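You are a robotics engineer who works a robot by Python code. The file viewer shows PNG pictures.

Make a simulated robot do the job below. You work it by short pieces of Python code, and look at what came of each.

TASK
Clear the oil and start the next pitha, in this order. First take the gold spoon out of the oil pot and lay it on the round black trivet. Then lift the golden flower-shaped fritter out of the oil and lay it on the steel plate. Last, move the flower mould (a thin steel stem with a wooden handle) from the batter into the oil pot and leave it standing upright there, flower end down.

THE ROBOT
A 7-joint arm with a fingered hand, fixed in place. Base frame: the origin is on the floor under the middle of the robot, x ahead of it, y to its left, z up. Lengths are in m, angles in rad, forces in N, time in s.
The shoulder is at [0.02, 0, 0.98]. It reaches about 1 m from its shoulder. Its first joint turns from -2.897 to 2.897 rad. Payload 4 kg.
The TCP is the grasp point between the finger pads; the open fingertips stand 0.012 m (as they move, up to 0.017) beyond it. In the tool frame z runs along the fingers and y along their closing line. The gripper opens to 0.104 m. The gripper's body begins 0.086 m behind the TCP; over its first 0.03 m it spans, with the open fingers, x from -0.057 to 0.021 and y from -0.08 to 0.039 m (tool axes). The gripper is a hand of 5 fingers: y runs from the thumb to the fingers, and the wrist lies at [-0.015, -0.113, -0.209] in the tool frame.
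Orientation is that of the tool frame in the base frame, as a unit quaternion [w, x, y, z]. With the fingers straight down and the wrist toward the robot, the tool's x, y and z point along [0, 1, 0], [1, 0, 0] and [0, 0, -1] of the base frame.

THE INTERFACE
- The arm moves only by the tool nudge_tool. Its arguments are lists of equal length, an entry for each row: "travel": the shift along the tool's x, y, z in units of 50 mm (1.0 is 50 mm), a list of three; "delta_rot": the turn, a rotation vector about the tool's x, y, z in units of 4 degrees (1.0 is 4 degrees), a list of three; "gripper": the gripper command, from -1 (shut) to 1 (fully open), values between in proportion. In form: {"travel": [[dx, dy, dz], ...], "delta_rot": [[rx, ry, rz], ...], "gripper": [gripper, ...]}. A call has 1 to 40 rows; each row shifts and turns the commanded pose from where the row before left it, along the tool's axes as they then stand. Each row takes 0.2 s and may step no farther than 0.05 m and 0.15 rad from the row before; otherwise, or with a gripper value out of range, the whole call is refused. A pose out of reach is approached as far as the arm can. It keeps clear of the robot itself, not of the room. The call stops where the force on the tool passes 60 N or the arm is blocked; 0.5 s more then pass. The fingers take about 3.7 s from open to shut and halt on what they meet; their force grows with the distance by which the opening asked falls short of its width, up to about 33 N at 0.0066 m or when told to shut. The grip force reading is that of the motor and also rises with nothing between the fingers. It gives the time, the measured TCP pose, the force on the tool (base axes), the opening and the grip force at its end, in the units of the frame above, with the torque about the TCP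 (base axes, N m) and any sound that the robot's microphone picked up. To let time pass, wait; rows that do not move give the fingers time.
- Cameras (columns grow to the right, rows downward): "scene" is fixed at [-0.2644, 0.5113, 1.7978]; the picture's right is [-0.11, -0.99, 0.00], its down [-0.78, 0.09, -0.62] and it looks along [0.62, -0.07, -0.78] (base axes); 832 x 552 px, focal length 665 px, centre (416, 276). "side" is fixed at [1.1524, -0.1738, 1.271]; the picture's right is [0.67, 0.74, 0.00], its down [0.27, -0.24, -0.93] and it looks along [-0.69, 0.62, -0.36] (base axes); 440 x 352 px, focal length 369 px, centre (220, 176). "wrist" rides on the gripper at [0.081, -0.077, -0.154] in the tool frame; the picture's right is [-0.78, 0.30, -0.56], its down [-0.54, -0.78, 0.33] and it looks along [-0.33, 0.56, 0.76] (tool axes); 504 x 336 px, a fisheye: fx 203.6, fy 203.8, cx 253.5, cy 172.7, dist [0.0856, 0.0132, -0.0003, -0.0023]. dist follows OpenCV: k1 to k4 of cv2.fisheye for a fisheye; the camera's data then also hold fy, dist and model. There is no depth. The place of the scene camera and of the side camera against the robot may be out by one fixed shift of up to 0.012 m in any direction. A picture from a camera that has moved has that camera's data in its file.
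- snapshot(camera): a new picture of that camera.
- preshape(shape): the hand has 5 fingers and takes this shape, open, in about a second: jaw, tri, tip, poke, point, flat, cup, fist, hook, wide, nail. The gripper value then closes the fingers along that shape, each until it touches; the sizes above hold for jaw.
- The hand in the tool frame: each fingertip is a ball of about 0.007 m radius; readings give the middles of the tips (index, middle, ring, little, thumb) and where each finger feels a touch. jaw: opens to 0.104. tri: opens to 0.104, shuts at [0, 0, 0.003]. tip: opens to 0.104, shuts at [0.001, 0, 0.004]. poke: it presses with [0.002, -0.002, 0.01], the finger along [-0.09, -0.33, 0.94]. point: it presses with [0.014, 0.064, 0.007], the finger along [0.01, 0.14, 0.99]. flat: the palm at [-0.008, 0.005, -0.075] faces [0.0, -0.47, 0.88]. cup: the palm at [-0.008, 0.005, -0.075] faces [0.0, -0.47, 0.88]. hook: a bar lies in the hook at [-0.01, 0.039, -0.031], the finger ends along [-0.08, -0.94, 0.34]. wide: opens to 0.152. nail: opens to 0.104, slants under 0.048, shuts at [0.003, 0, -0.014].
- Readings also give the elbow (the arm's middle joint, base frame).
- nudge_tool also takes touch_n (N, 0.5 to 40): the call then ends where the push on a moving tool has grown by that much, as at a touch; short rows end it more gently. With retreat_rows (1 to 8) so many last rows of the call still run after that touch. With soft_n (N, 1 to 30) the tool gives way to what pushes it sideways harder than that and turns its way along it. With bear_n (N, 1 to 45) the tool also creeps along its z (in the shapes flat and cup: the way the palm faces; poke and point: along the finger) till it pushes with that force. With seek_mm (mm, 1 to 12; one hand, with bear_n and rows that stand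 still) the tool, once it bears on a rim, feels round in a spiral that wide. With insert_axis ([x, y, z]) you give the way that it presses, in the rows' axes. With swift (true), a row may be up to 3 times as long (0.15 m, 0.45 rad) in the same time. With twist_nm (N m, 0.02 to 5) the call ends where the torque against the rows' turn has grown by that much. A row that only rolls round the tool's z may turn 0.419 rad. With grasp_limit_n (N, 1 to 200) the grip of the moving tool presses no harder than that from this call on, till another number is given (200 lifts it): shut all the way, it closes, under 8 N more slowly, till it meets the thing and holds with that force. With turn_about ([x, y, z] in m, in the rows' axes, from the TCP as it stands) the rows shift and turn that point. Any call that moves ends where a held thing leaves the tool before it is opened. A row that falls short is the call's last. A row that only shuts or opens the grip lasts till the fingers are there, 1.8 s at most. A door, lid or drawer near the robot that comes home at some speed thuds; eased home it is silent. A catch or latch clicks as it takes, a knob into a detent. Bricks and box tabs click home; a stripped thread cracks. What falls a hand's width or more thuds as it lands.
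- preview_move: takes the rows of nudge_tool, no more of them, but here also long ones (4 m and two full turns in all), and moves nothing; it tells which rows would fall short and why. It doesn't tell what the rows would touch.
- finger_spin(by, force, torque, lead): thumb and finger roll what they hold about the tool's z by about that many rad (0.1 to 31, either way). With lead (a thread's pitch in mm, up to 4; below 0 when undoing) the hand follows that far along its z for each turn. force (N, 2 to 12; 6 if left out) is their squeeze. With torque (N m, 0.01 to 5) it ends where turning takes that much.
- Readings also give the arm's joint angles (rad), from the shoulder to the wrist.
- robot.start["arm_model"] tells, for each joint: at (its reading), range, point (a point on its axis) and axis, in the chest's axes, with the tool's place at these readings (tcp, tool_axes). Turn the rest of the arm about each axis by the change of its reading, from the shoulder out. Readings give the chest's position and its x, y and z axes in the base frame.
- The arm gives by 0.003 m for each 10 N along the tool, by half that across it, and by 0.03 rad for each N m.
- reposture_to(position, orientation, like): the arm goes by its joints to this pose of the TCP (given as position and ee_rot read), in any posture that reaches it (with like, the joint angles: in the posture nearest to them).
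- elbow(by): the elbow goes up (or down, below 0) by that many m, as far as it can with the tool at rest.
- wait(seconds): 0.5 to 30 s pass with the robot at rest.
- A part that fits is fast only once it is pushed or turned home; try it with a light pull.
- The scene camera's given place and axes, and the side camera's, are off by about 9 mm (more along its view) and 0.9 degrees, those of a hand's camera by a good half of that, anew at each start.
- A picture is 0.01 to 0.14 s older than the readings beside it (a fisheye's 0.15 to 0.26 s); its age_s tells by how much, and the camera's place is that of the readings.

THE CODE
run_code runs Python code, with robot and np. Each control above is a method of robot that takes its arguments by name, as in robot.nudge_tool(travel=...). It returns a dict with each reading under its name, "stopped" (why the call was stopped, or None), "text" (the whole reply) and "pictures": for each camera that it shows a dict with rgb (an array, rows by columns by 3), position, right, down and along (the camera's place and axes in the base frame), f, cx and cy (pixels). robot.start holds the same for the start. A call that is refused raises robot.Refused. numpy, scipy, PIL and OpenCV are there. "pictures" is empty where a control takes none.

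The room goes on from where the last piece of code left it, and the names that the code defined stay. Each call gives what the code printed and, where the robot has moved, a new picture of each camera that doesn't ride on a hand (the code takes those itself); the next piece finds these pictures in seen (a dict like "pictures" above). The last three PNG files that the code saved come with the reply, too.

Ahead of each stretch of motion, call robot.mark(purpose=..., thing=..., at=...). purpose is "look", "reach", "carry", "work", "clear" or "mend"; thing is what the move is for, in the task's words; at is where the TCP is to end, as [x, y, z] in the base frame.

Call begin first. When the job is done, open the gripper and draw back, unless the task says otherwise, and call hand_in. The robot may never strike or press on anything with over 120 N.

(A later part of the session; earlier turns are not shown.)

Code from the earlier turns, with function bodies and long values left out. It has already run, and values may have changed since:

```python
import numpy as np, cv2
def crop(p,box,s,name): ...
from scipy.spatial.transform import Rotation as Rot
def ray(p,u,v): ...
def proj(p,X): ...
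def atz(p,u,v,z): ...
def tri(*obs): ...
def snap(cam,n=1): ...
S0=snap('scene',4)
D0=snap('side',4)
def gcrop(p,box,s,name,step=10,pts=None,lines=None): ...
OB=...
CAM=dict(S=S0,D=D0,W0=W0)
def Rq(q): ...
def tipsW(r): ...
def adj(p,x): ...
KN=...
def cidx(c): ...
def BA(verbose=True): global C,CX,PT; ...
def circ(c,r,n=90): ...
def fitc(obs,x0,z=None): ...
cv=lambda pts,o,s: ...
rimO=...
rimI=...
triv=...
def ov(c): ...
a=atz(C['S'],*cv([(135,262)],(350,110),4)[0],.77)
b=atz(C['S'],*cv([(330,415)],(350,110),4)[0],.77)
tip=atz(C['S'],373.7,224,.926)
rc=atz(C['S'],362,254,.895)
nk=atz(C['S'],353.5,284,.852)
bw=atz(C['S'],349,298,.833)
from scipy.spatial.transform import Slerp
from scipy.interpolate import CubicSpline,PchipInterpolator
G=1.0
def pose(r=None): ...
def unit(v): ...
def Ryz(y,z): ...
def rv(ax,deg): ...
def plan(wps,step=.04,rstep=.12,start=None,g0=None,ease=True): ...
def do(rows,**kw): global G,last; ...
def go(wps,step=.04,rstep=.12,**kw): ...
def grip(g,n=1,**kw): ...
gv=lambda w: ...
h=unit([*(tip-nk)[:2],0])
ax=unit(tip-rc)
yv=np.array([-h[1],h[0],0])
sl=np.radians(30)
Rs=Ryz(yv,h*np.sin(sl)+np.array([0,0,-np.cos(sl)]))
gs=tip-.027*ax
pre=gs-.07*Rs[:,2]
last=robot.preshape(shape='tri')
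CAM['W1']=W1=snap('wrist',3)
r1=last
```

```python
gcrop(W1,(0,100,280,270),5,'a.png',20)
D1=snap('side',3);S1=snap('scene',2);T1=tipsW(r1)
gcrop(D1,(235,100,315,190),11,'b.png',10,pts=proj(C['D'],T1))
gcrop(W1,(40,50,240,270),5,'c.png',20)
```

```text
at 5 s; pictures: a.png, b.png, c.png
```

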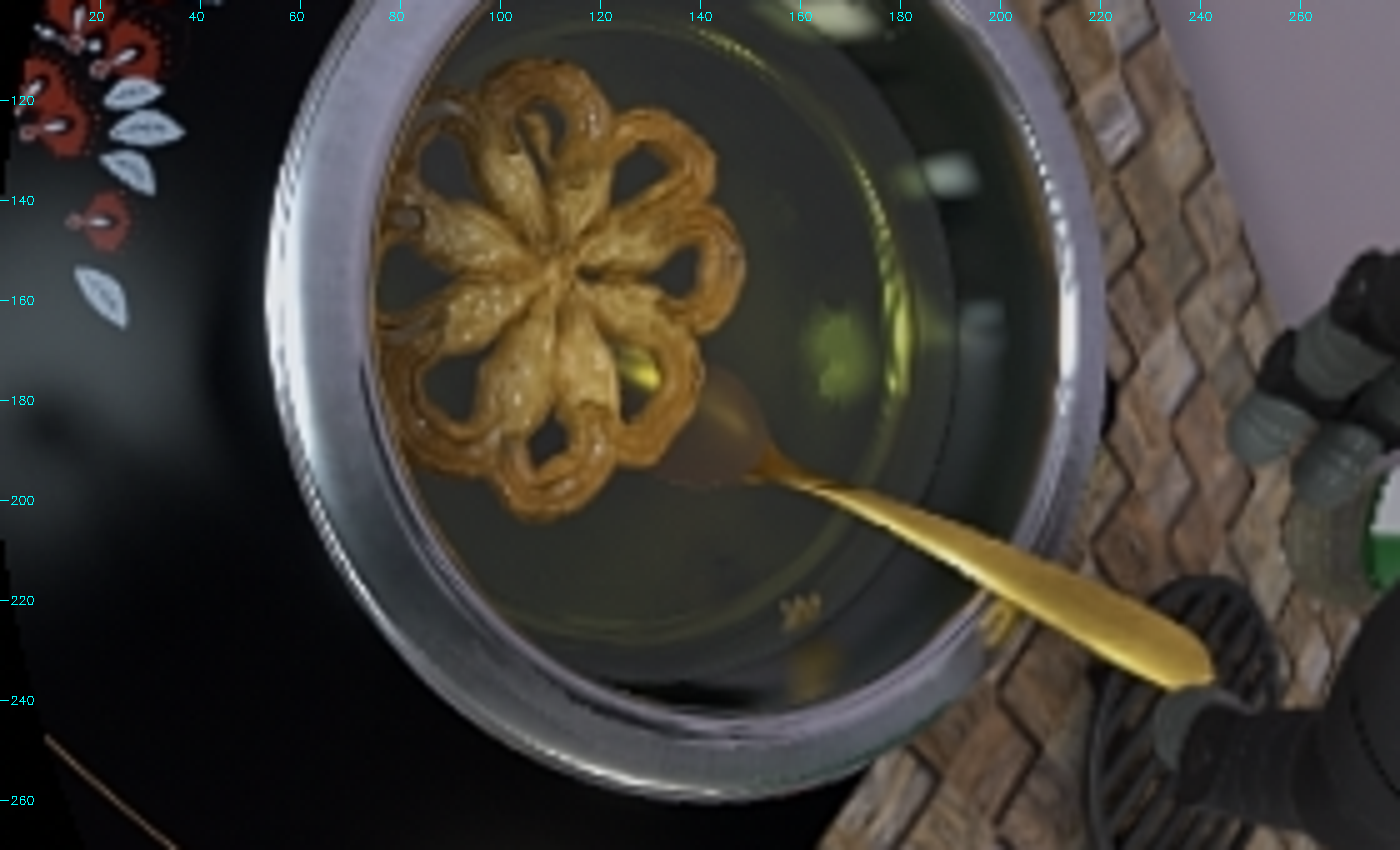

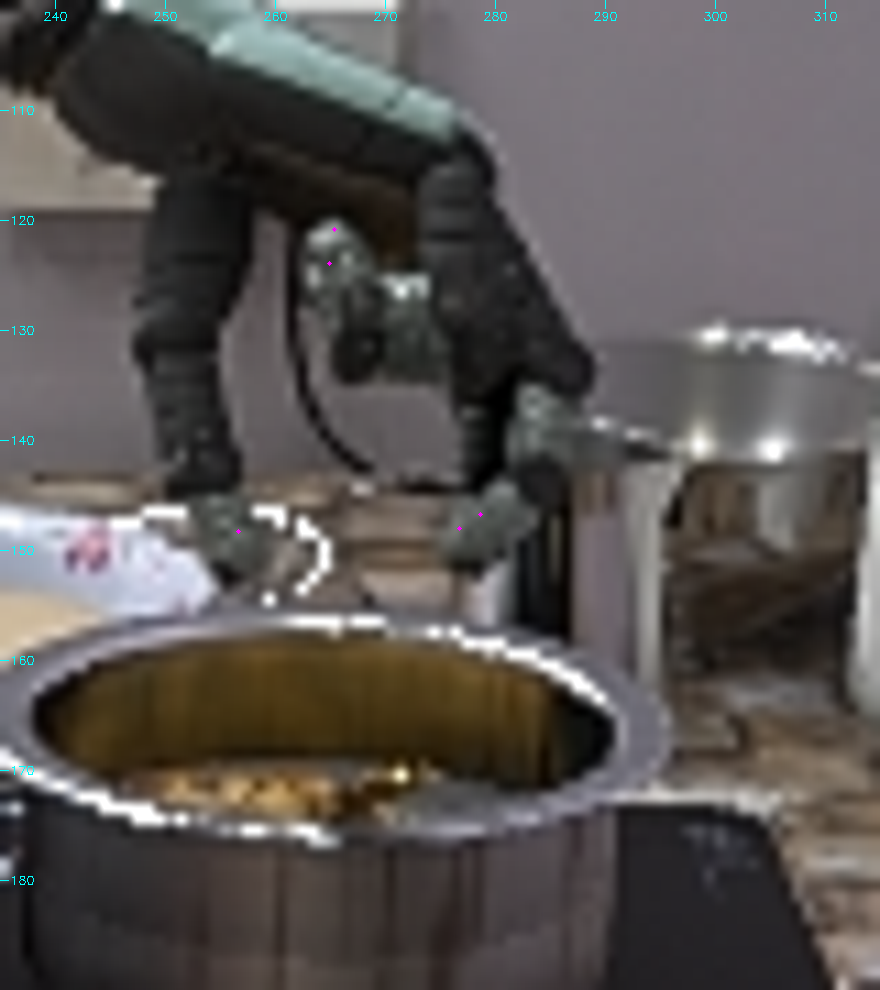

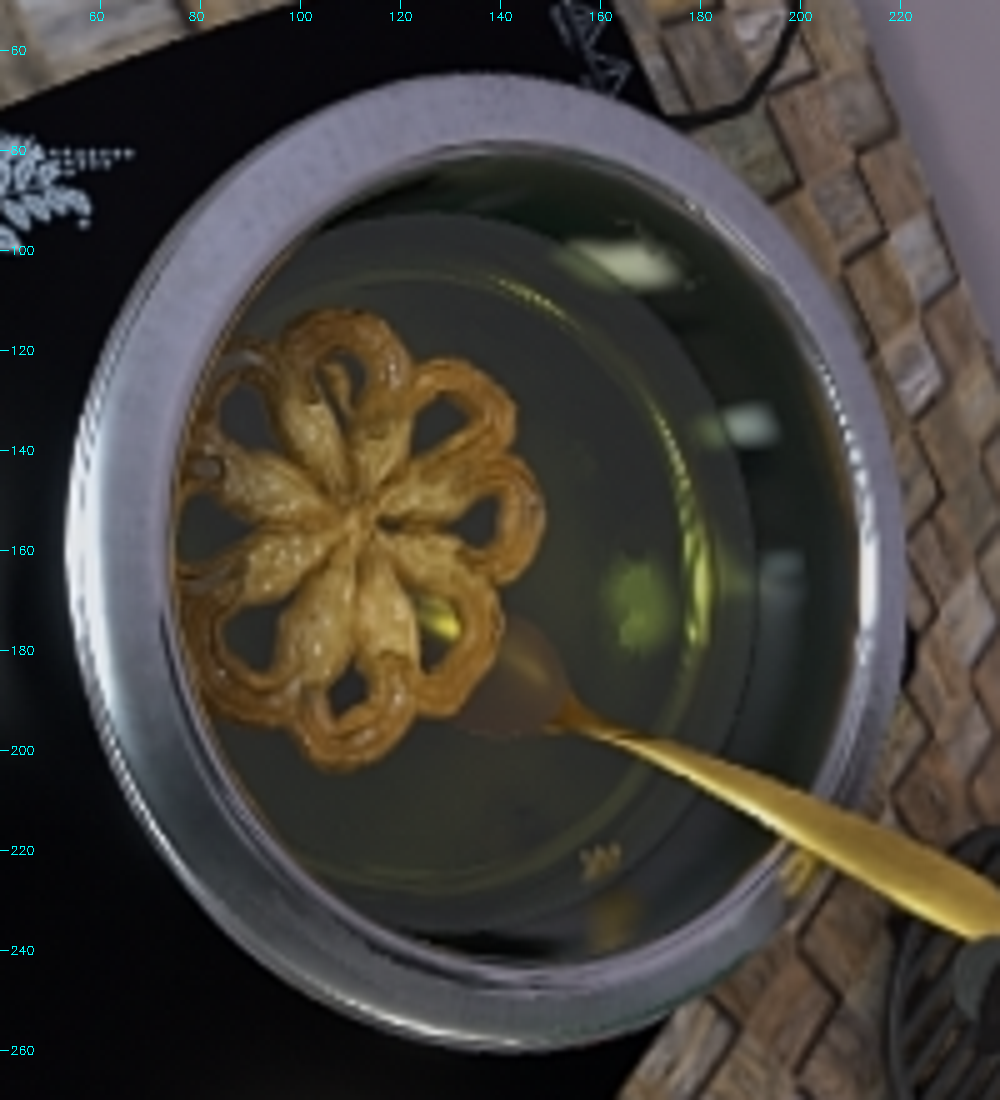

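```python
OB['F']['W1']=(20.3,159.2)
OB['N']=dict(S=(373.7,224),W0=(220,59.75),W1=(242,236.3),D=(272.3,170.2))
OB['FR']=dict(S=(333.3,314.5),W1=(111.3,154.2))
OB['NK']=dict(S=(353.7,283.5),W1=(159.5,195.8))
OB['h1']=dict(S=(330.3,301),W1=(135.8,154.5))
OB['h2']=dict(S=(319.5,308),W1=(128,133.8))
OB['h3']=dict(S=(353,311.2),W1=(109.5,187.8))
KN+=[('D',T1[4],(256.3,149.3),1),('D',T1[0],(277,148.8),1),('W1',T1[0],(252,185.5),1.5),('W1',T1[1],(265,195),1.5)]
BA()
oO=lambda:[(C['S'],cv([(107,530),(770,500),(450,260),(420,778),(200,710),(660,700),(220,335)],(260,200),6)),
 (C['D'],cv([(85,308),(855,315),(470,183),(500,443)],(225,140),12)),
 (C['W1'],cv([(65,550),(480,72),(905,560),(530,1053),(200,215),(800,240),(190,875)],(40,50),5))]
oI=lambda:[(C['S'],cv([(158,540),(712,505),(450,303),(420,733)],(260,200),6)),
 (C['D'],cv([(157,305),(792,315),(470,208),(480,417)],(225,140),12)),
 (C['W1'],cv([(173,560),(510,152),(856,560),(540,965),(270,830)],(40,50),5))]
rimO,e=fitc(oO(),rimO);print(rimO,e);rimI,e=fitc(oI(),rimI);print(rimI,e)
oil,e=fitc([(C['W1'],cv([(440,213),(755,560),(700,370),(640,860)],(40,50),5)),(C['S'],cv([(380,487),(150,548),(560,515)],(300,215),10)),(C['D'],[(261,169)])],[.454,.6,.852,.077]);print(oil,e)
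triv,e=fitc([(C['S'],cv([(88,340),(413,325),(255,217),(245,451)],(350,110),4)),
 (C['D'],cv([(613,705),(958,745),(750,624),(825,832)],(130,95),4))],triv);print(triv,e)
```

```text
[[ 0.0005  0.0029  0.0068  0.0064 -0.0208  0.0049]
 [-0.01    0.0009 -0.0001 -0.0043 -0.0096  0.0019]
 [ 0.0006 -0.0024 -0.0006  0.0038  0.0024  0.0094]] 13.358903483618416
A [0.2522 0.5381 0.8242] [0.0016 0.0013 0.0017] {'S': [0.0, 0.2], 'D': [0.2, 0.2], 'W0': [0.1, -0.1]}
B [0.28   0.5101 0.8237] [0.0016 0.0013 0.0017] {'S': [-0.0, -0.1], 'D': [-0.0, -0.3], 'W0': [0.0, 0.1]}
C [0.3091 0.4815 0.824 ] [0.0017 0.0013 0.0017] {'S': [0.1, 0.1], 'D': [0.2, -0.0], 'W0': [0.0, -0.1]}
D [0.3439 0.446  0.8239] [0.0018 0.0013 0.0017] {'S': [-0.1, -0.2], 'D': [-0.2, -0.1], 'W0': [-0.2, 0.2]}
E [0.4008 0.3895 0.8244] [0.002  0.0013 0.0016] {'S': [0.1, -0.0], 'D': [0.3, 0.2], 'W0': [-0.2, 0.3]}
F [0.3426 0.588  0.8237] [0.0014 0.001  0.0016] {'S': [-0.2, -0.3], 'D': [-0.2, -0.2], 'W0': [-0.3, 0.1], 'W1': [-0.0, 0.1]}
G [0.4827 0.2738 0.8173] [0.0023 0.0015 0.002 ] {'S': [-0.1, 0.1], 'D': [-0.0, 0.0], 'W0': [0.3, 0.1]}
H [0.6061 0.2601 0.7672] [0.0025 0.0017 0.0022] {'S': [0.1, -0.1], 'D': [0.2, -0.3], 'W0': [-0.0, 0.3]}
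I [0.6793 0.2001 0.7678] [0.0027 0.0019 0.0023] {'S': [-0.4, 0.1], 'D': [-0.4, 0.3], 'W0': [0.1, -0.4]}
J [0.1221 0.7687 1.0064] [0.0016 0.0017 0.0024] {'S': [-0.2, -0.2], 'D': [-0.3, 0.0], 'W0': [0.0, 0.3]}
K [0.1224 0.7688 0.9215] [0.0016 0.0017 0.0027] {'S': [0.1, 0.2], 'D': [0.1, -0.0], 'W0': [0.0, -0.2]}
L [0.1223 0.7681 0.7926] [0.0016 0.0019 0.0033] {'S': [0.1, -0.0], 'D': [-0.1, 0.3], 'W0': [-0.3, -0.3]}
M [0.9428 0.5381 1.0343] [0.0118 0.0022 0.0069] {'S': [-0.2, 0.1], 'W0': [0.6, 0.2]}
N [0.557  0.5191 0.9301] [0.0021 0.001  0.0015] {'S': [0.6, 0.2], 'W0': [0.2, -0.4], 'W1': [-0.0, -0.3], 'D': [0.1, -0.1]}
FR [0.4237 0.6038 0.8531] [0.0027 0.0011 0.0049] {'S': [0.0, 0.0], 'W1': [0.0, -0.0]}
NK [0.4854 0.5651 0.8574] [0.0098 0.0009 0.0135] {'S': [0.2, -0.2], 'W1': [-0.1, -0.2]}
h1 [0.4487 0.6076 0.8594] [0.004  0.0014 0.0066] {'S': [0.2, 0.1], 'W1': [0.1, -0.1]}
h2 [0.4362 0.6273 0.8594] [0.0029 0.0014 0.0049] {'S': [-0.2, -0.1], 'W1': [-0.1, 0.1]}
h3 [0.4241 0.5697 0.8568] [0.0028 0.0009 0.0051] {'S': [-0.2, 0.1], 'W1': [0.0, 0.1]}
D [0.1 0.2] D [-0.2 -0. ] D [-0.1 -0.1] D [ 0.4 -0.1] S [0.2 0.6] S [0.4 2.3] W0 [0.1 0.9] W0 [-0.6  0.9] W0 [0.1 0.8] W0 [ 2.3 -0.8] D [ 0.3 -0.1] D [-0.5  0.1] W1 [-0.1 -1. ] W1 [ 0.2 -1.4] [0.4577 0.5988 0.8969 0.0947] 1.5645666000117568
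[0.4559 0.5993 0.8957 0.0786] 0.7020707472082744
[0.4565 0.5991 0.8563 0.0794] 0.6501212294243317
[0.7929 0.4322 0.7736 0.0904] 0.9976210241096721
at 5 s; pictures: none, as the robot has not moved
```

```python
tip=PT['N'];rc=atz(C['S'],362,254,.899);rc2=atz(C['W1'],200.5,214,.899);nk=PT['NK'];print(rc,rc2)
ax=unit(tip-(rc+rc2)/2);h=unit([*(tip-nk)[:2],0]);print(ax,h)
yv=np.array([-h[1],h[0],0]);sl=np.radians(31)
Rs=Ryz(yv,h*np.sin(sl)+np.array([0,0,-np.cos(sl)]))
gs=tip-.0245*ax-.002*Rs[:,2];print(gs)
robot.mark(purpose='reach',thing='gold spoon',at=gs.tolist())
go([(gs,Rs,gv(.036))],step=.015)
def look(name,box=(130,110,330,290),pts=None,dbox=(235,120,315,200)):
    w=snap('wrist',2);d=snap('side',2);CAM[name]=w;C[name]=adj(w,CX[2])
    q=[*tipsW(last)]+([] if pts is None else list(pts))
    gcrop(w,box,1100/(box[2]-box[0]),'a.png',20,pts=proj(C[name],q));gcrop(d,dbox,880/(dbox[2]-dbox[0]),'b.png',10,pts=proj(C['D'],q))
    return w,d
W2,D2=look('W2',pts=[tip,rc,nk])
```

```text
[0.5167 0.5456 0.899 ] [0.5144 0.5463 0.899 ]
[ 0.7104 -0.4603  0.5325] [ 0.8417 -0.54    0.    ]
[0.5387 0.5309 0.9187]
time: 6.6
position: [0.5392, 0.5308, 0.9193]
ee_rot: [0.257, 0.269, 0.925, -0.078]
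ft_force: [0.2, 0.2, 0.1]
torque: [0.02, 0.04, 0.0]
finger_gap: 0.0373
gripper_force: 0.1
shape: tri
fingertips: [[0.0093, 0.0252, 0.0043], [-0.0091, 0.0249, 0.0041], [-0.0249, -0.0074, -0.0546], [-0.036, -0.008, -0.061], [-0.0002, -0.0258, 0.0025]]
joint angles: [1.789, -0.927, 2.297, 1.187, 0.445, 0.504, -0.492]
elbow: [0.0869, 0.2987, 1.2081]
joints allow a turn about the tool's z of: [1.92, -1.396]
chest position: [0.0, 0.0003, 0.9795]
chest axes: [[1.0, 0.0, 0.0], [0.0, 1.0, 0.0], [0.0, 0.0, 1.0]]
at 7 s; pictures: scene, side, a.png, b.png
```

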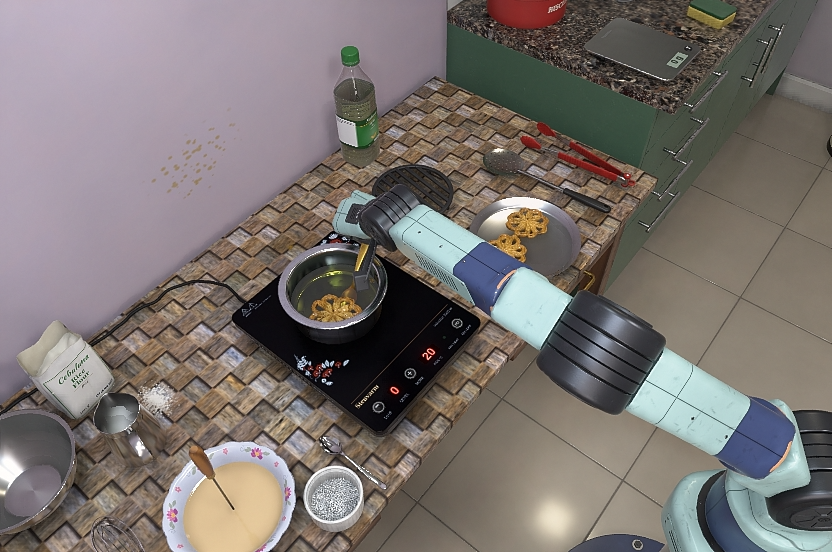

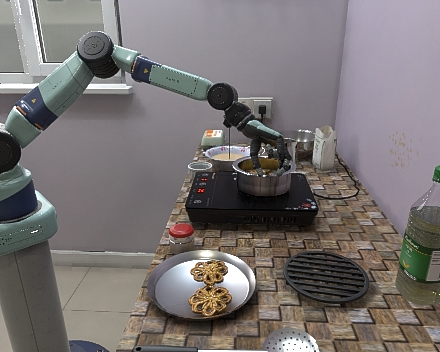

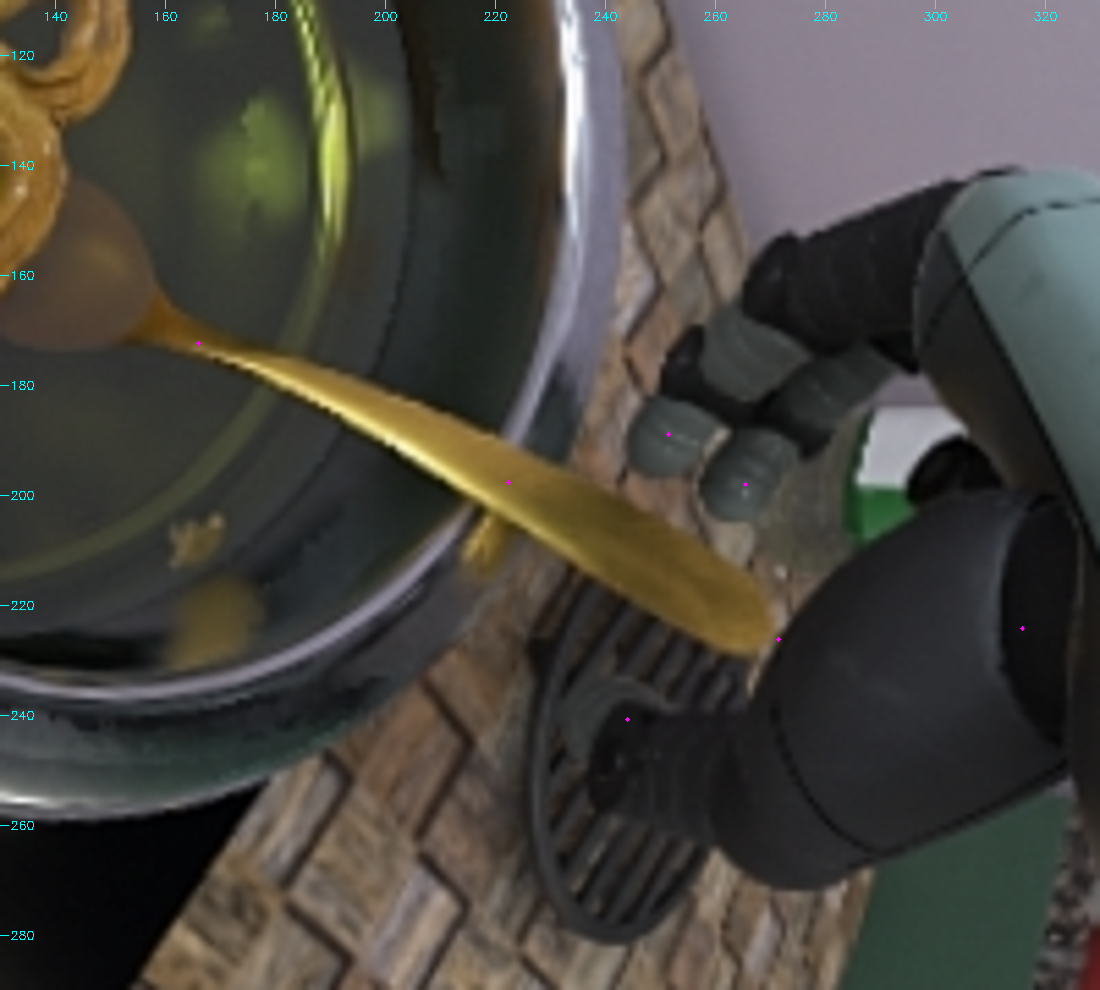

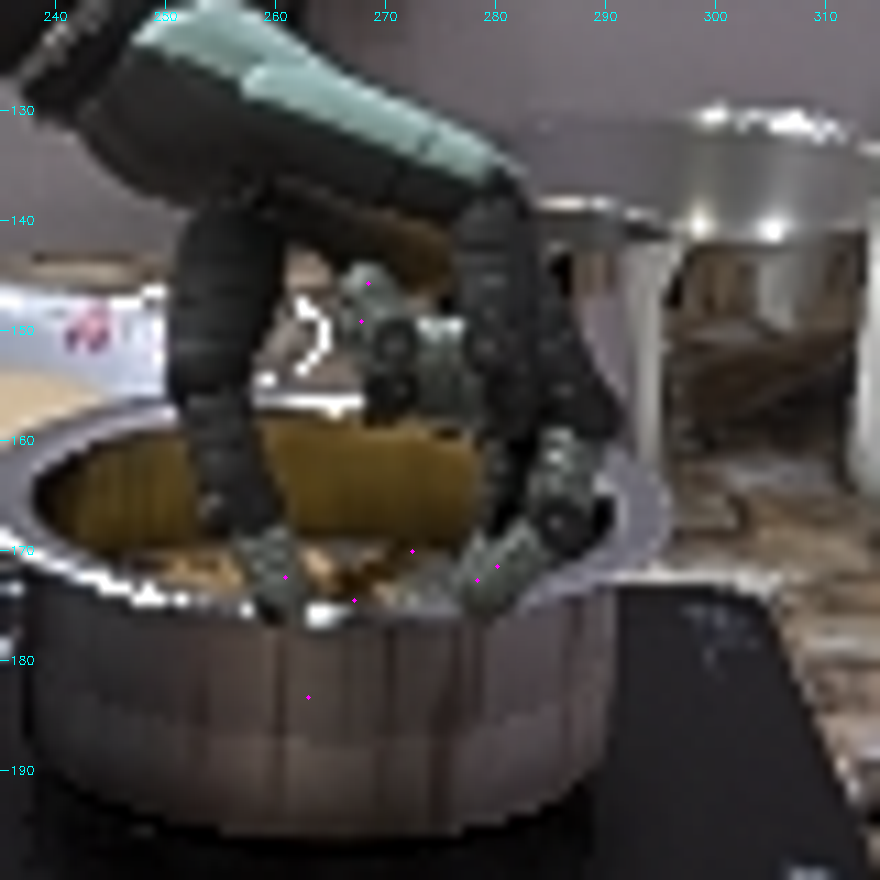

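```python
grip(-1,1,grasp_limit_n=14)
W3,D3=look('W3',pts=[tip,rc,nk])
```

```text
time: 8.8
position: [0.539, 0.5311, 0.9195]
ee_rot: [0.257, 0.267, 0.925, -0.077]
ft_force: [-1.0, -0.6, 0.3]
mean force: [0.31, 0.04, -0.07]
torque: [0.01, 0.01, -0.01]
finger_gap: 0.0
gripper_force: 14.1
shape: tri
fingertips: [[0.0078, 0.0029, 0.0032], [-0.0094, 0.0015, 0.0024], [-0.0248, -0.0065, -0.062], [-0.0356, -0.0066, -0.0677], [0.0002, -0.0031, 0.0011]]
joint angles: [1.789, -0.927, 2.297, 1.187, 0.445, 0.503, -0.492]
elbow: [0.0869, 0.2987, 1.2081]
joints allow a turn about the tool's z of: [1.92, -1.396]
chest position: [0.0, 0.0003, 0.9795]
chest axes: [[1.0, 0.0, 0.0], [0.0, 1.0, 0.0], [0.0, 0.0, 1.0]]
at 9 s; pictures: scene, side, a.png, b.png
```

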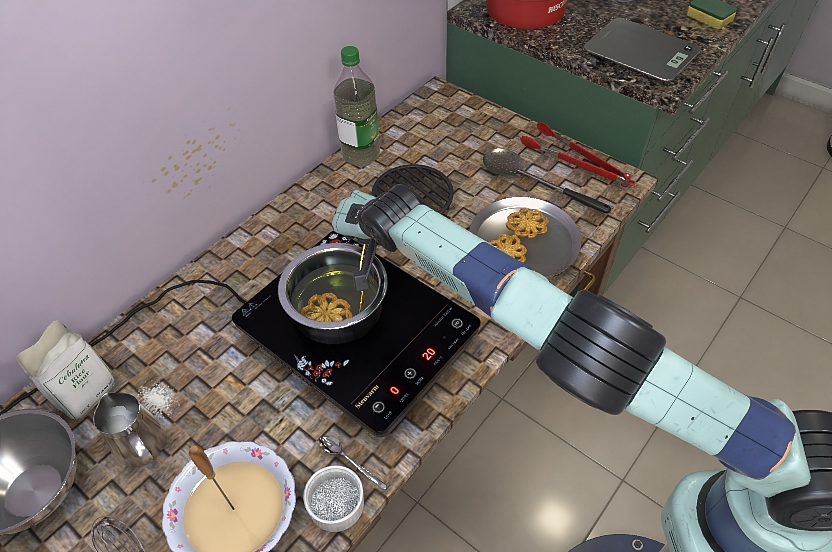

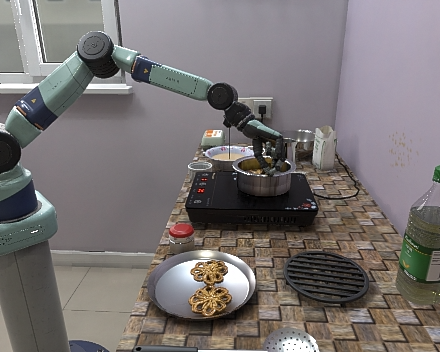

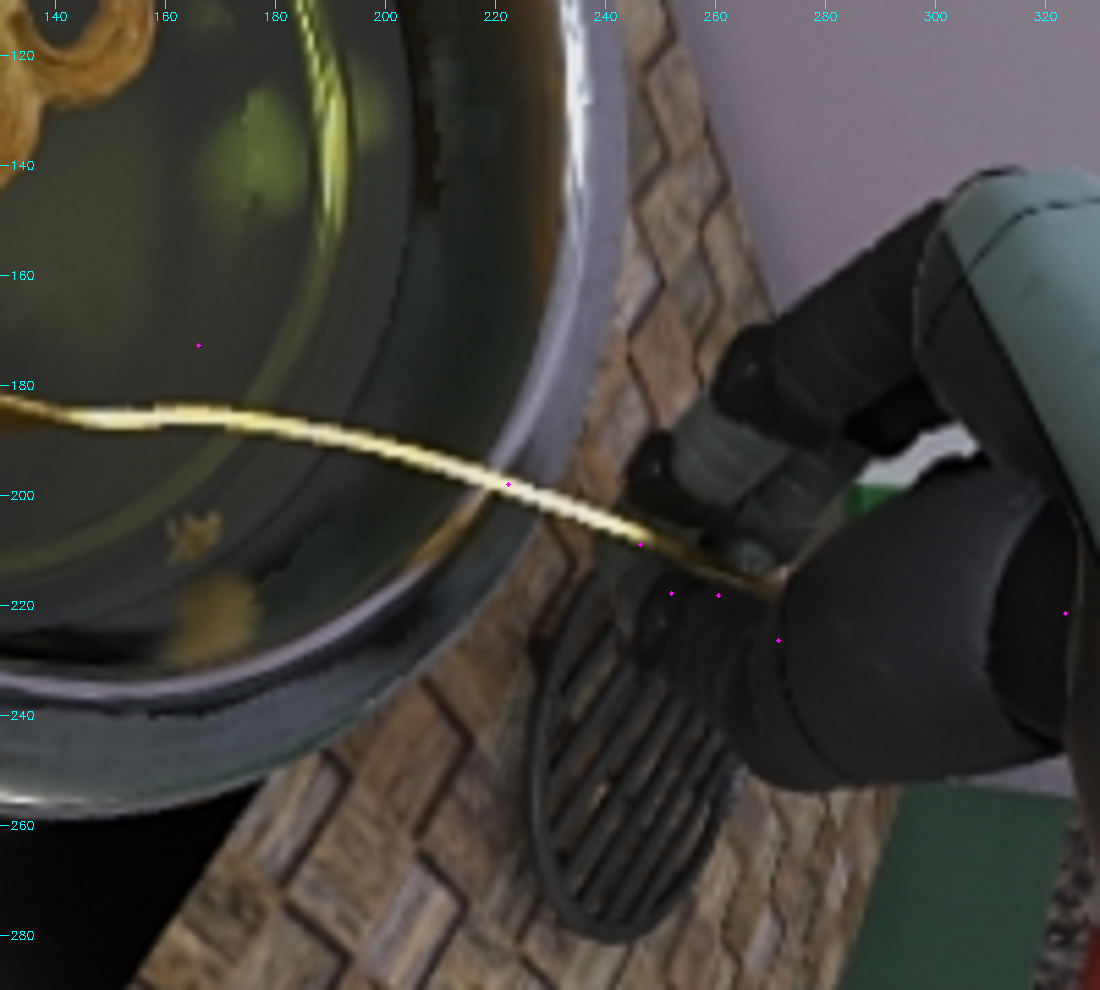

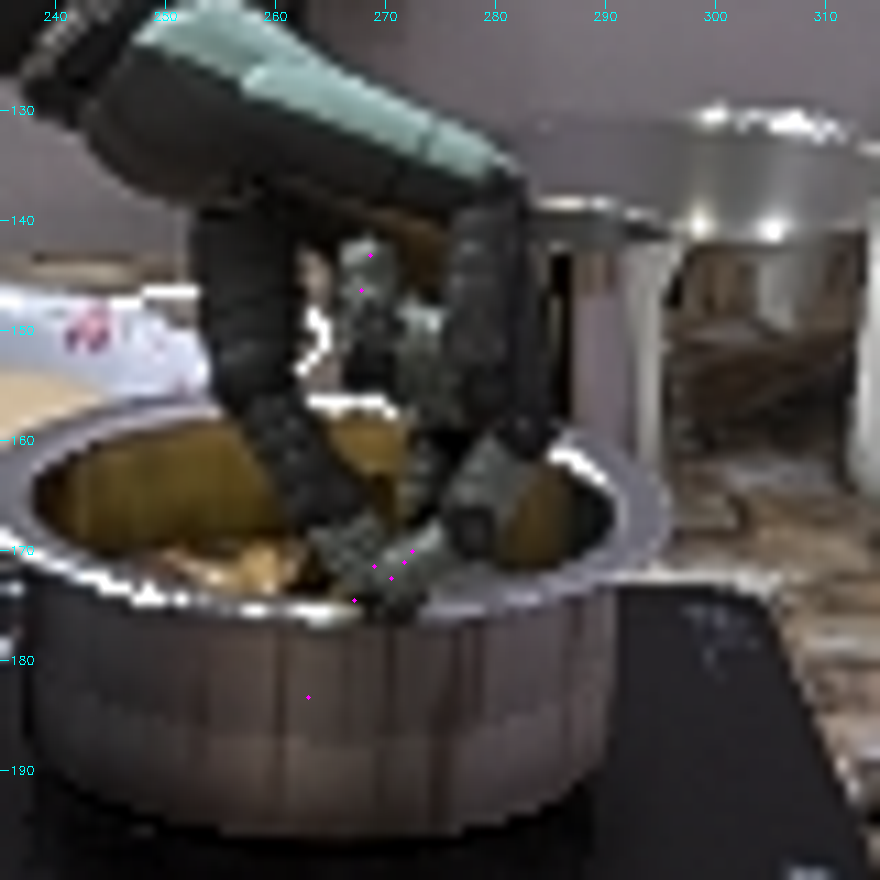

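```python
print(last.keys())
gcrop(W3,(0,0,504,336),2.5,'a.png',20)
gcrop(W3,(210,160,310,260),11,'b.png',10)
S3=snap('scene',2)
gcrop(S3,(290,190,400,335),8,'c.png',10)
```

```text
dict_keys(['stopped', 'text', 'time', 'position', 'ee_rot', 'ft_force', 'mean force', 'torque', 'finger_gap', 'gripper_force', 'shape', 'fingertips', 'joint angles', 'elbow', "joints allow a turn about the tool's z of", 'chest position', 'chest axes', 'pictures'])
at 9 s; pictures: a.png, b.png, c.png
```

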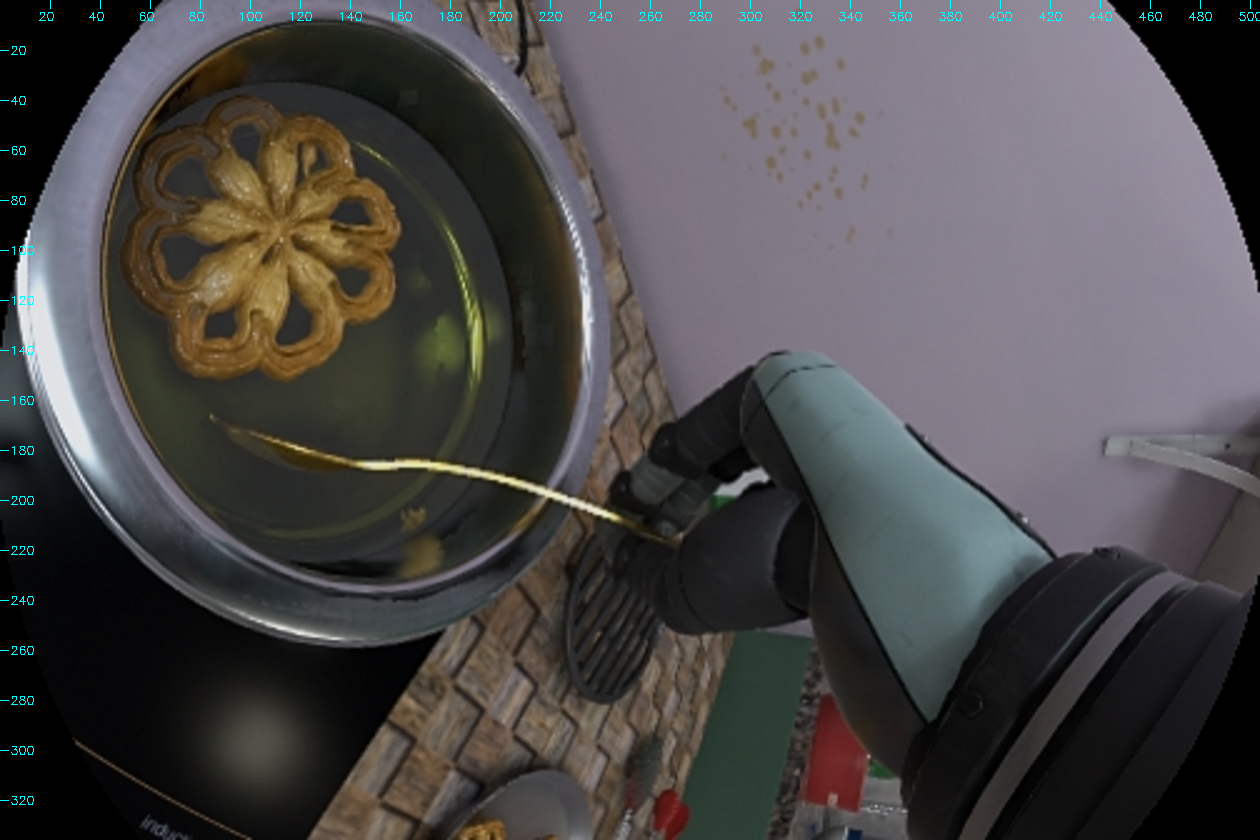

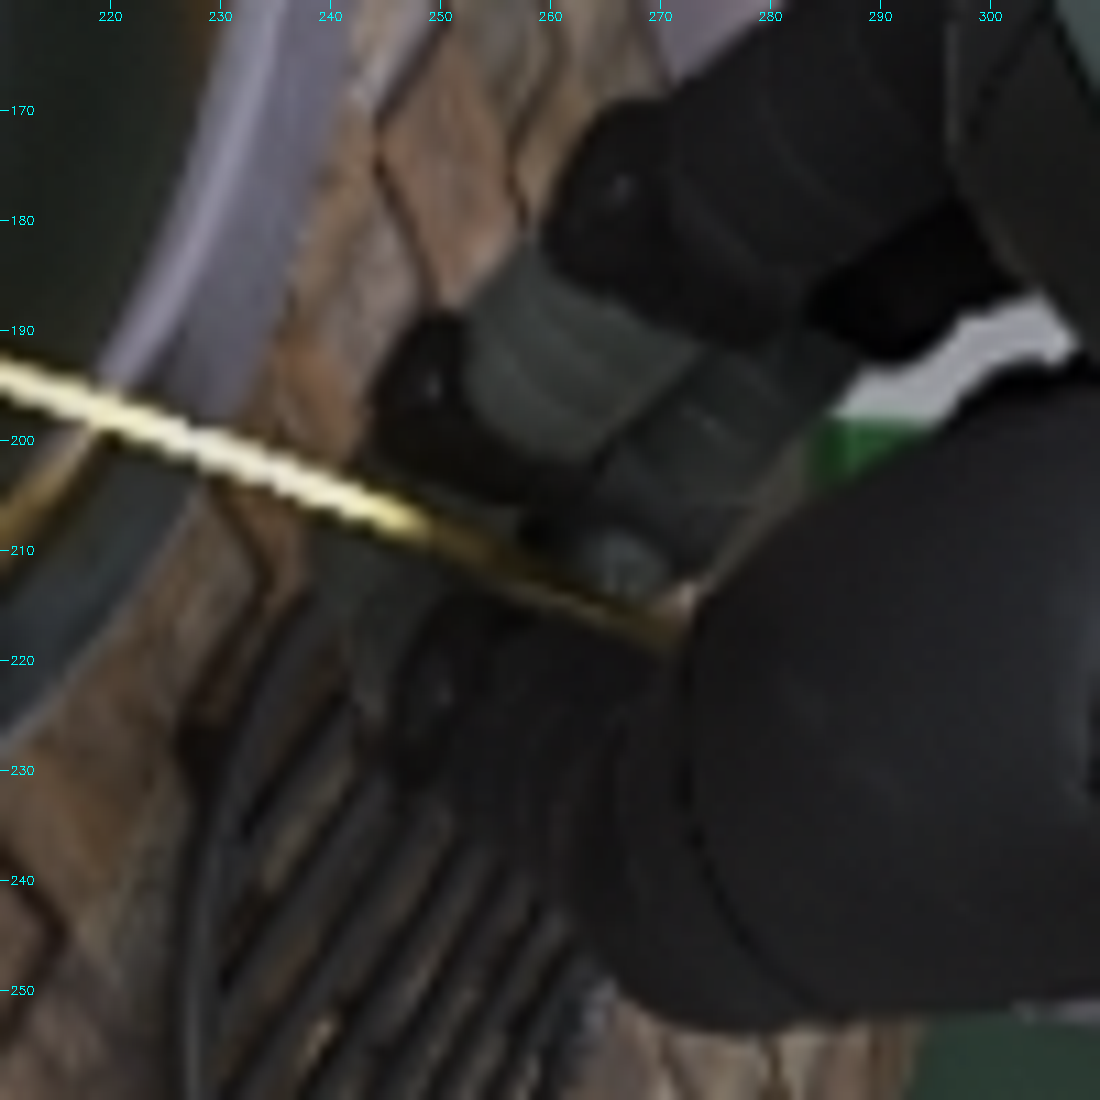

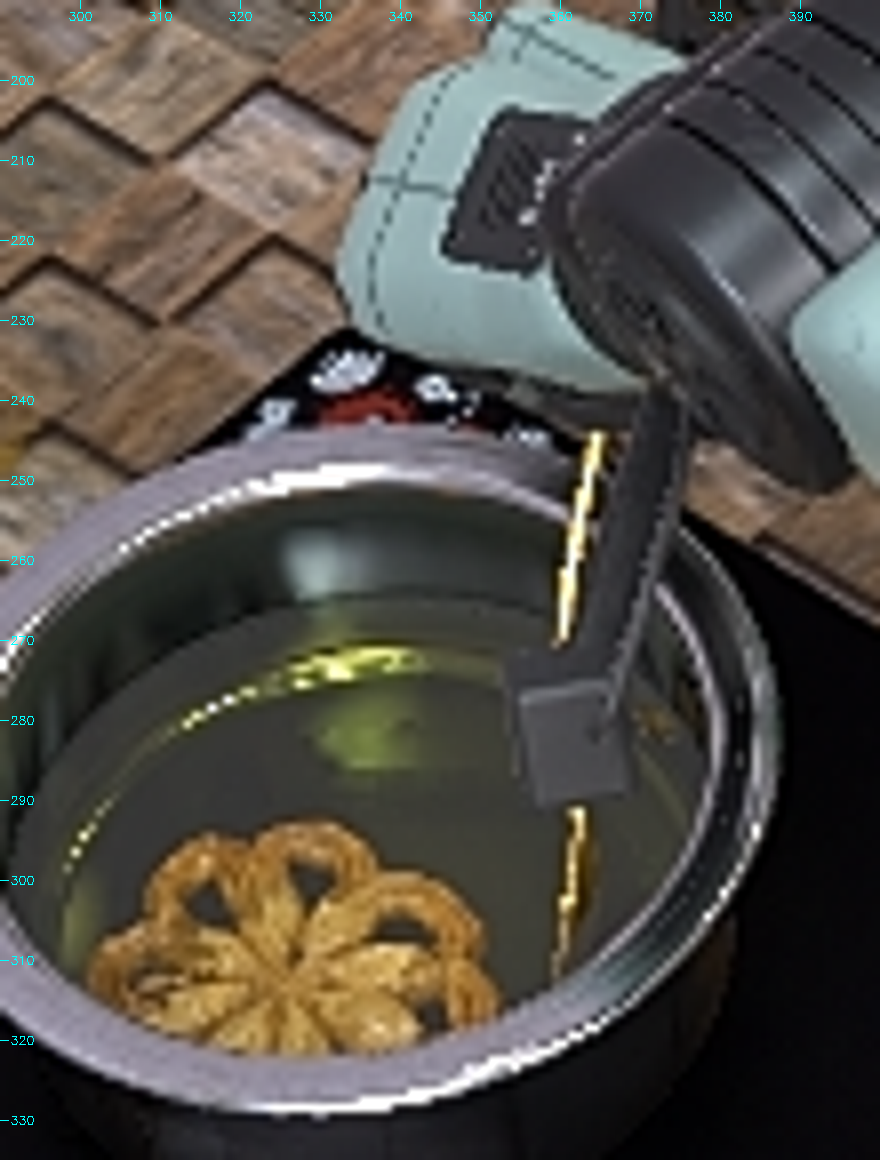

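```python
p,R=pose()
robot.mark(purpose='carry',thing='gold spoon',at=(p-.015*R[:,2]).tolist())
go([(p-.015*R[:,2],None)],step=.005)
W4,D4=look('W4',box=(40,100,320,280))
gcrop(W3,(40,100,320,280),1100/280,'c.png',20)
```

```text
time: 10.1
position: [0.5338, 0.5359, 0.9317]
ee_rot: [0.256, 0.268, 0.925, -0.077]
ft_force: [-0.6, -1.3, -0.1]
torque: [-0.01, 0.01, -0.01]
finger_gap: 0.0
gripper_force: 6.0
shape: tri
fingertips: [[0.009, 0.0024, 0.0028], [-0.0088, 0.0022, 0.0034], [-0.025, -0.0048, -0.065], [-0.0372, -0.0054, -0.0705], [0.0004, -0.0027, 0.0015]]
joint angles: [1.773, -0.92, 2.279, 1.173, 0.44, 0.531, -0.478]
elbow: [0.0806, 0.2946, 1.2093]
joints allow a turn about the tool's z of: [1.92, -1.396]
chest position: [0.0, 0.0003, 0.9795]
chest axes: [[1.0, 0.0, 0.0], [0.0, 1.0, 0.0], [0.0, 0.0, 1.0]]
at 10 s; pictures: scene, side, a.png, b.png, c.png
```

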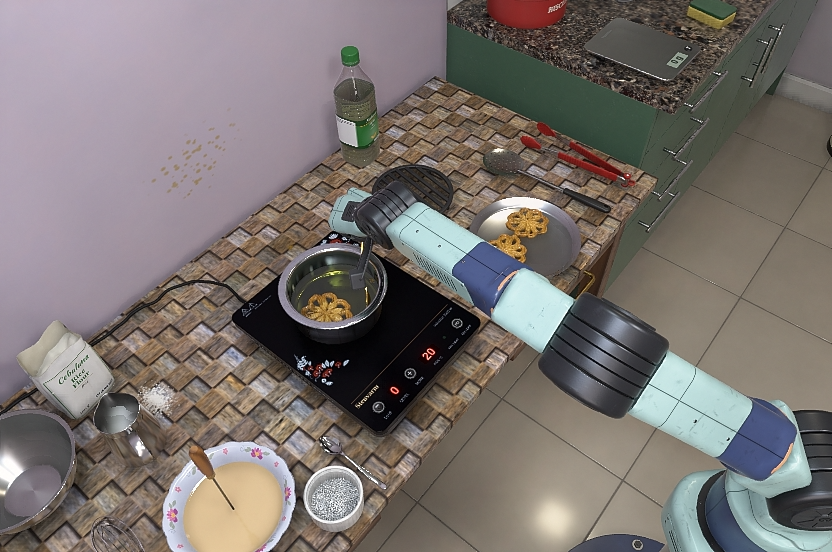

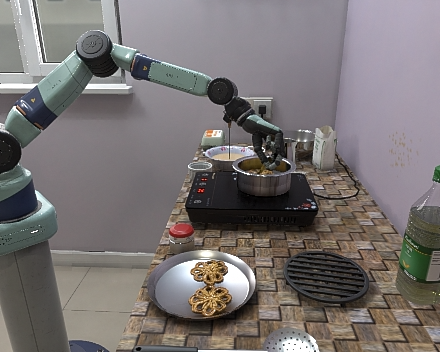

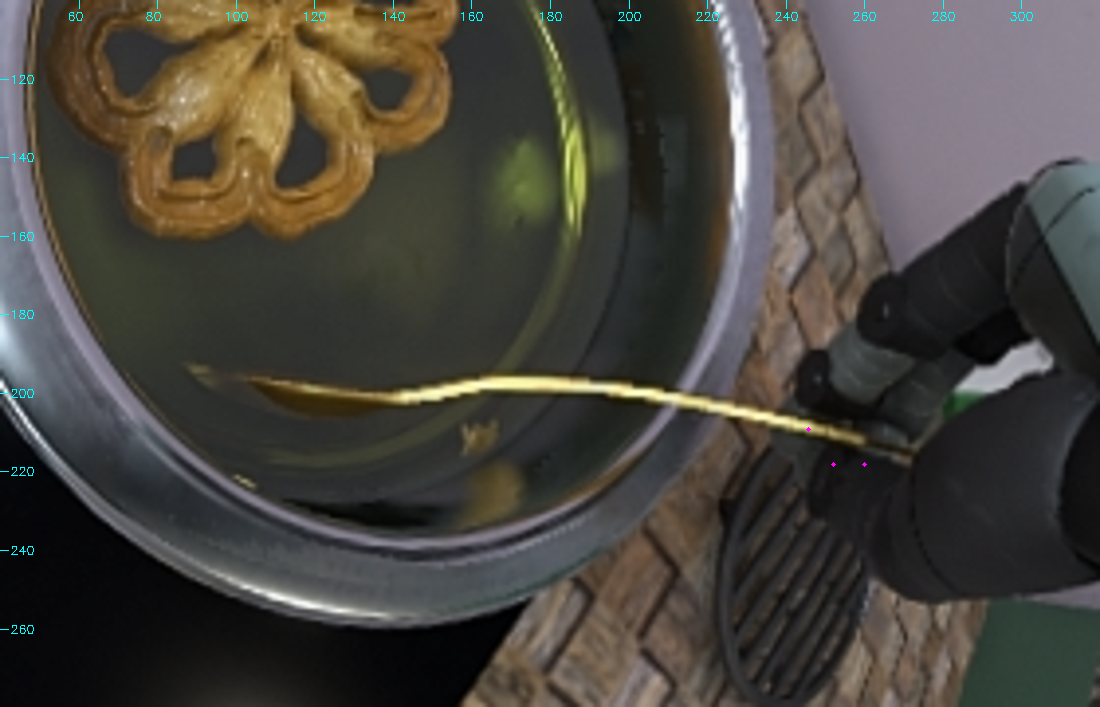

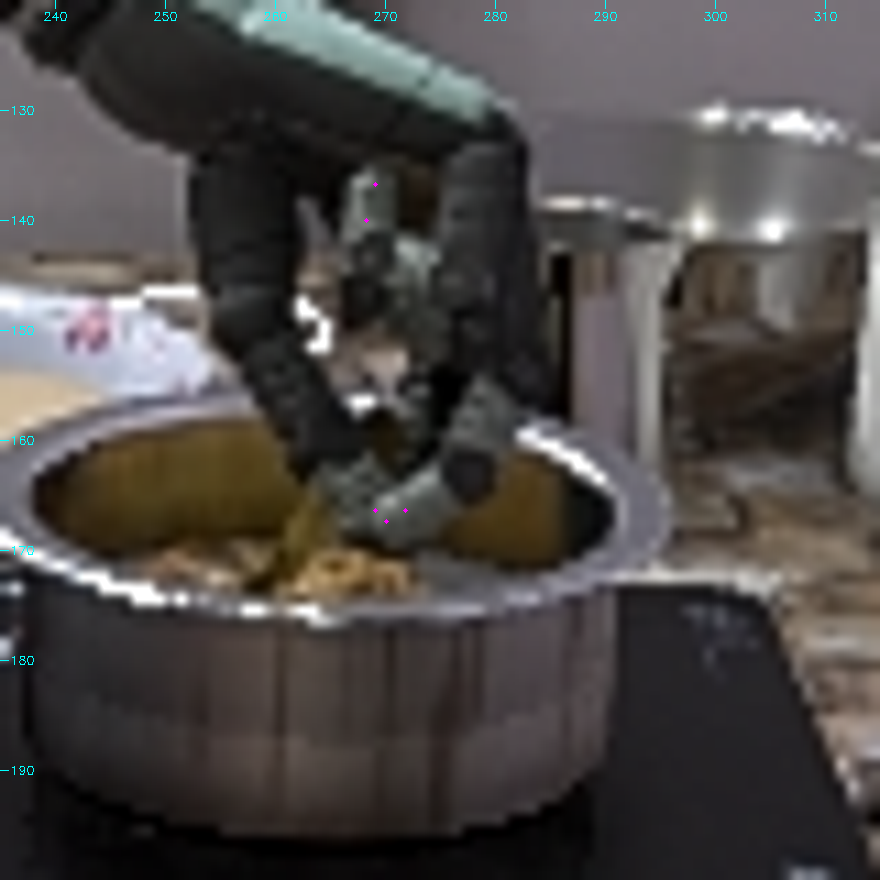

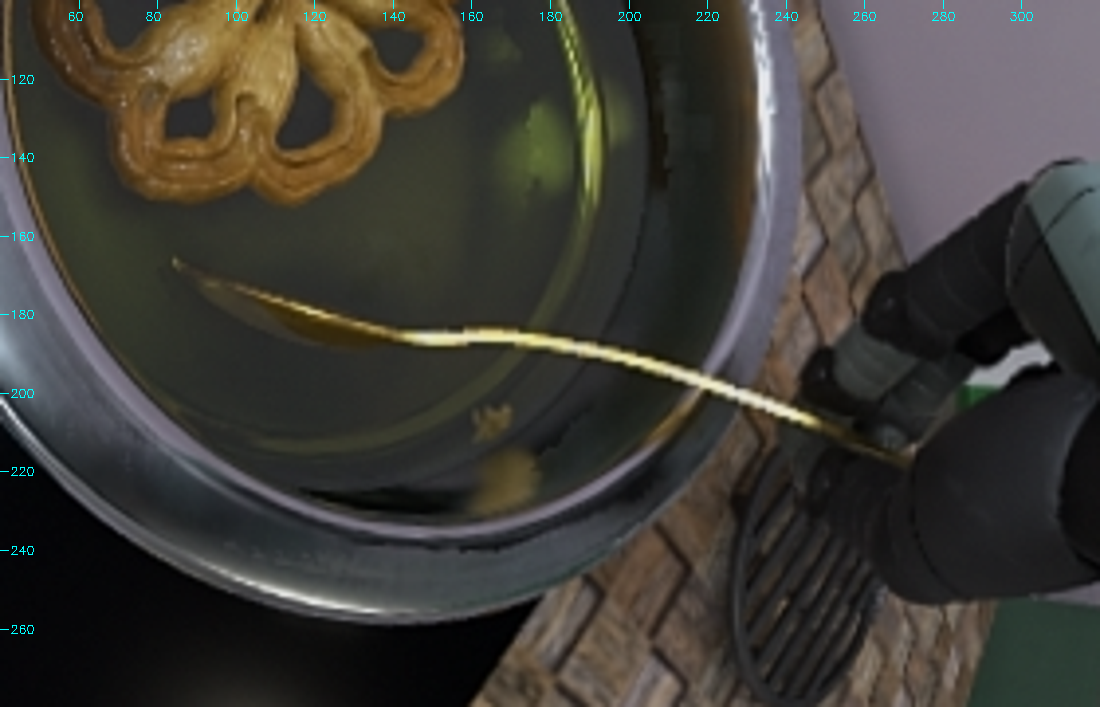

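```python
S4=snap('scene',2)
p,R=pose()
for z in(.835,.845,.855): print(z,atz(C['W4'],115,199,z),atz(C['W4'],88,194,z))
b=atz(C['W4'],115,199,.843)
h2=unit([*(p-b)[:2],0]);print(h2,np.linalg.norm(p-b))
print('orig bowl centre',atz(C['W2'],138,155,.836),np.linalg.norm(gs-atz(C['W2'],138,155,.836)))
gcrop(S4,(290,190,400,335),8,'c.png',10,pts=proj(C['S'],[b,p]))
yv2=np.array([-h2[1],h2[0],0])
Rs2=Ryz(yv2,h2*np.sin(sl)+np.array([0,0,-np.cos(sl)]))@rv([1,0,0],-45)
tgt=np.array([*(p[:2]+.004*h2[:2]),.921])+.004*yv2
def body(p,R):
    pts=dict(wrist=[-.015,-.113,-.209],cam=[.081,-.077,-.154],thumbbase=[0,-.068,-.05],b1=[.021,-.08,-.1],b2=[-.057,-.08,-.1],little=[-.058,0,-.05],thumbtip=[0,-.025,.003])
    for k,v in pts.items():
        q=p+R@np.array(v);print(k,q,'r_pot',round(np.linalg.norm(q[:2]-rimI[:2]),3))
body(tgt,Rs2)
print(robot.preview_move(**plan([(tgt,Rs2)]))['text'])
```

```text
0.835 [0.4501 0.5435 0.835 ] [0.4253 0.5468 0.835 ]
0.845 [0.4457 0.5442 0.845 ] [0.4221 0.5472 0.845 ]
0.855 [0.4412 0.5448 0.855 ] [0.419  0.5477 0.855 ]
[ 0.9957 -0.093   0.    ] 0.12468139312875375
orig bowl centre [0.4675 0.5792 0.836 ] 0.11938575033307217
wrist [0.495  0.3149 0.9869] r_pot 0.287
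cam [0.4259 0.3859 0.926 ] r_pot 0.215
thumbbase [0.5369 0.4558 0.9101] r_pot 0.165
b1 [0.5011 0.4151 0.9223] r_pot 0.19
b2 [0.5677 0.4089 0.9625] r_pot 0.221
little [0.5662 0.5014 0.9812] r_pot 0.148
thumbtip [0.5469 0.5231 0.904 ] r_pot 0.119
every row is in reach
fingertips at the last pose, as now bent (base frame): [[0.531, 0.544, 0.916], [0.546, 0.542, 0.925], [0.533, 0.49, 0.97], [0.541, 0.484, 0.979], [0.539, 0.537, 0.918]]
at 10 s; pictures: scene, side, c.png
```

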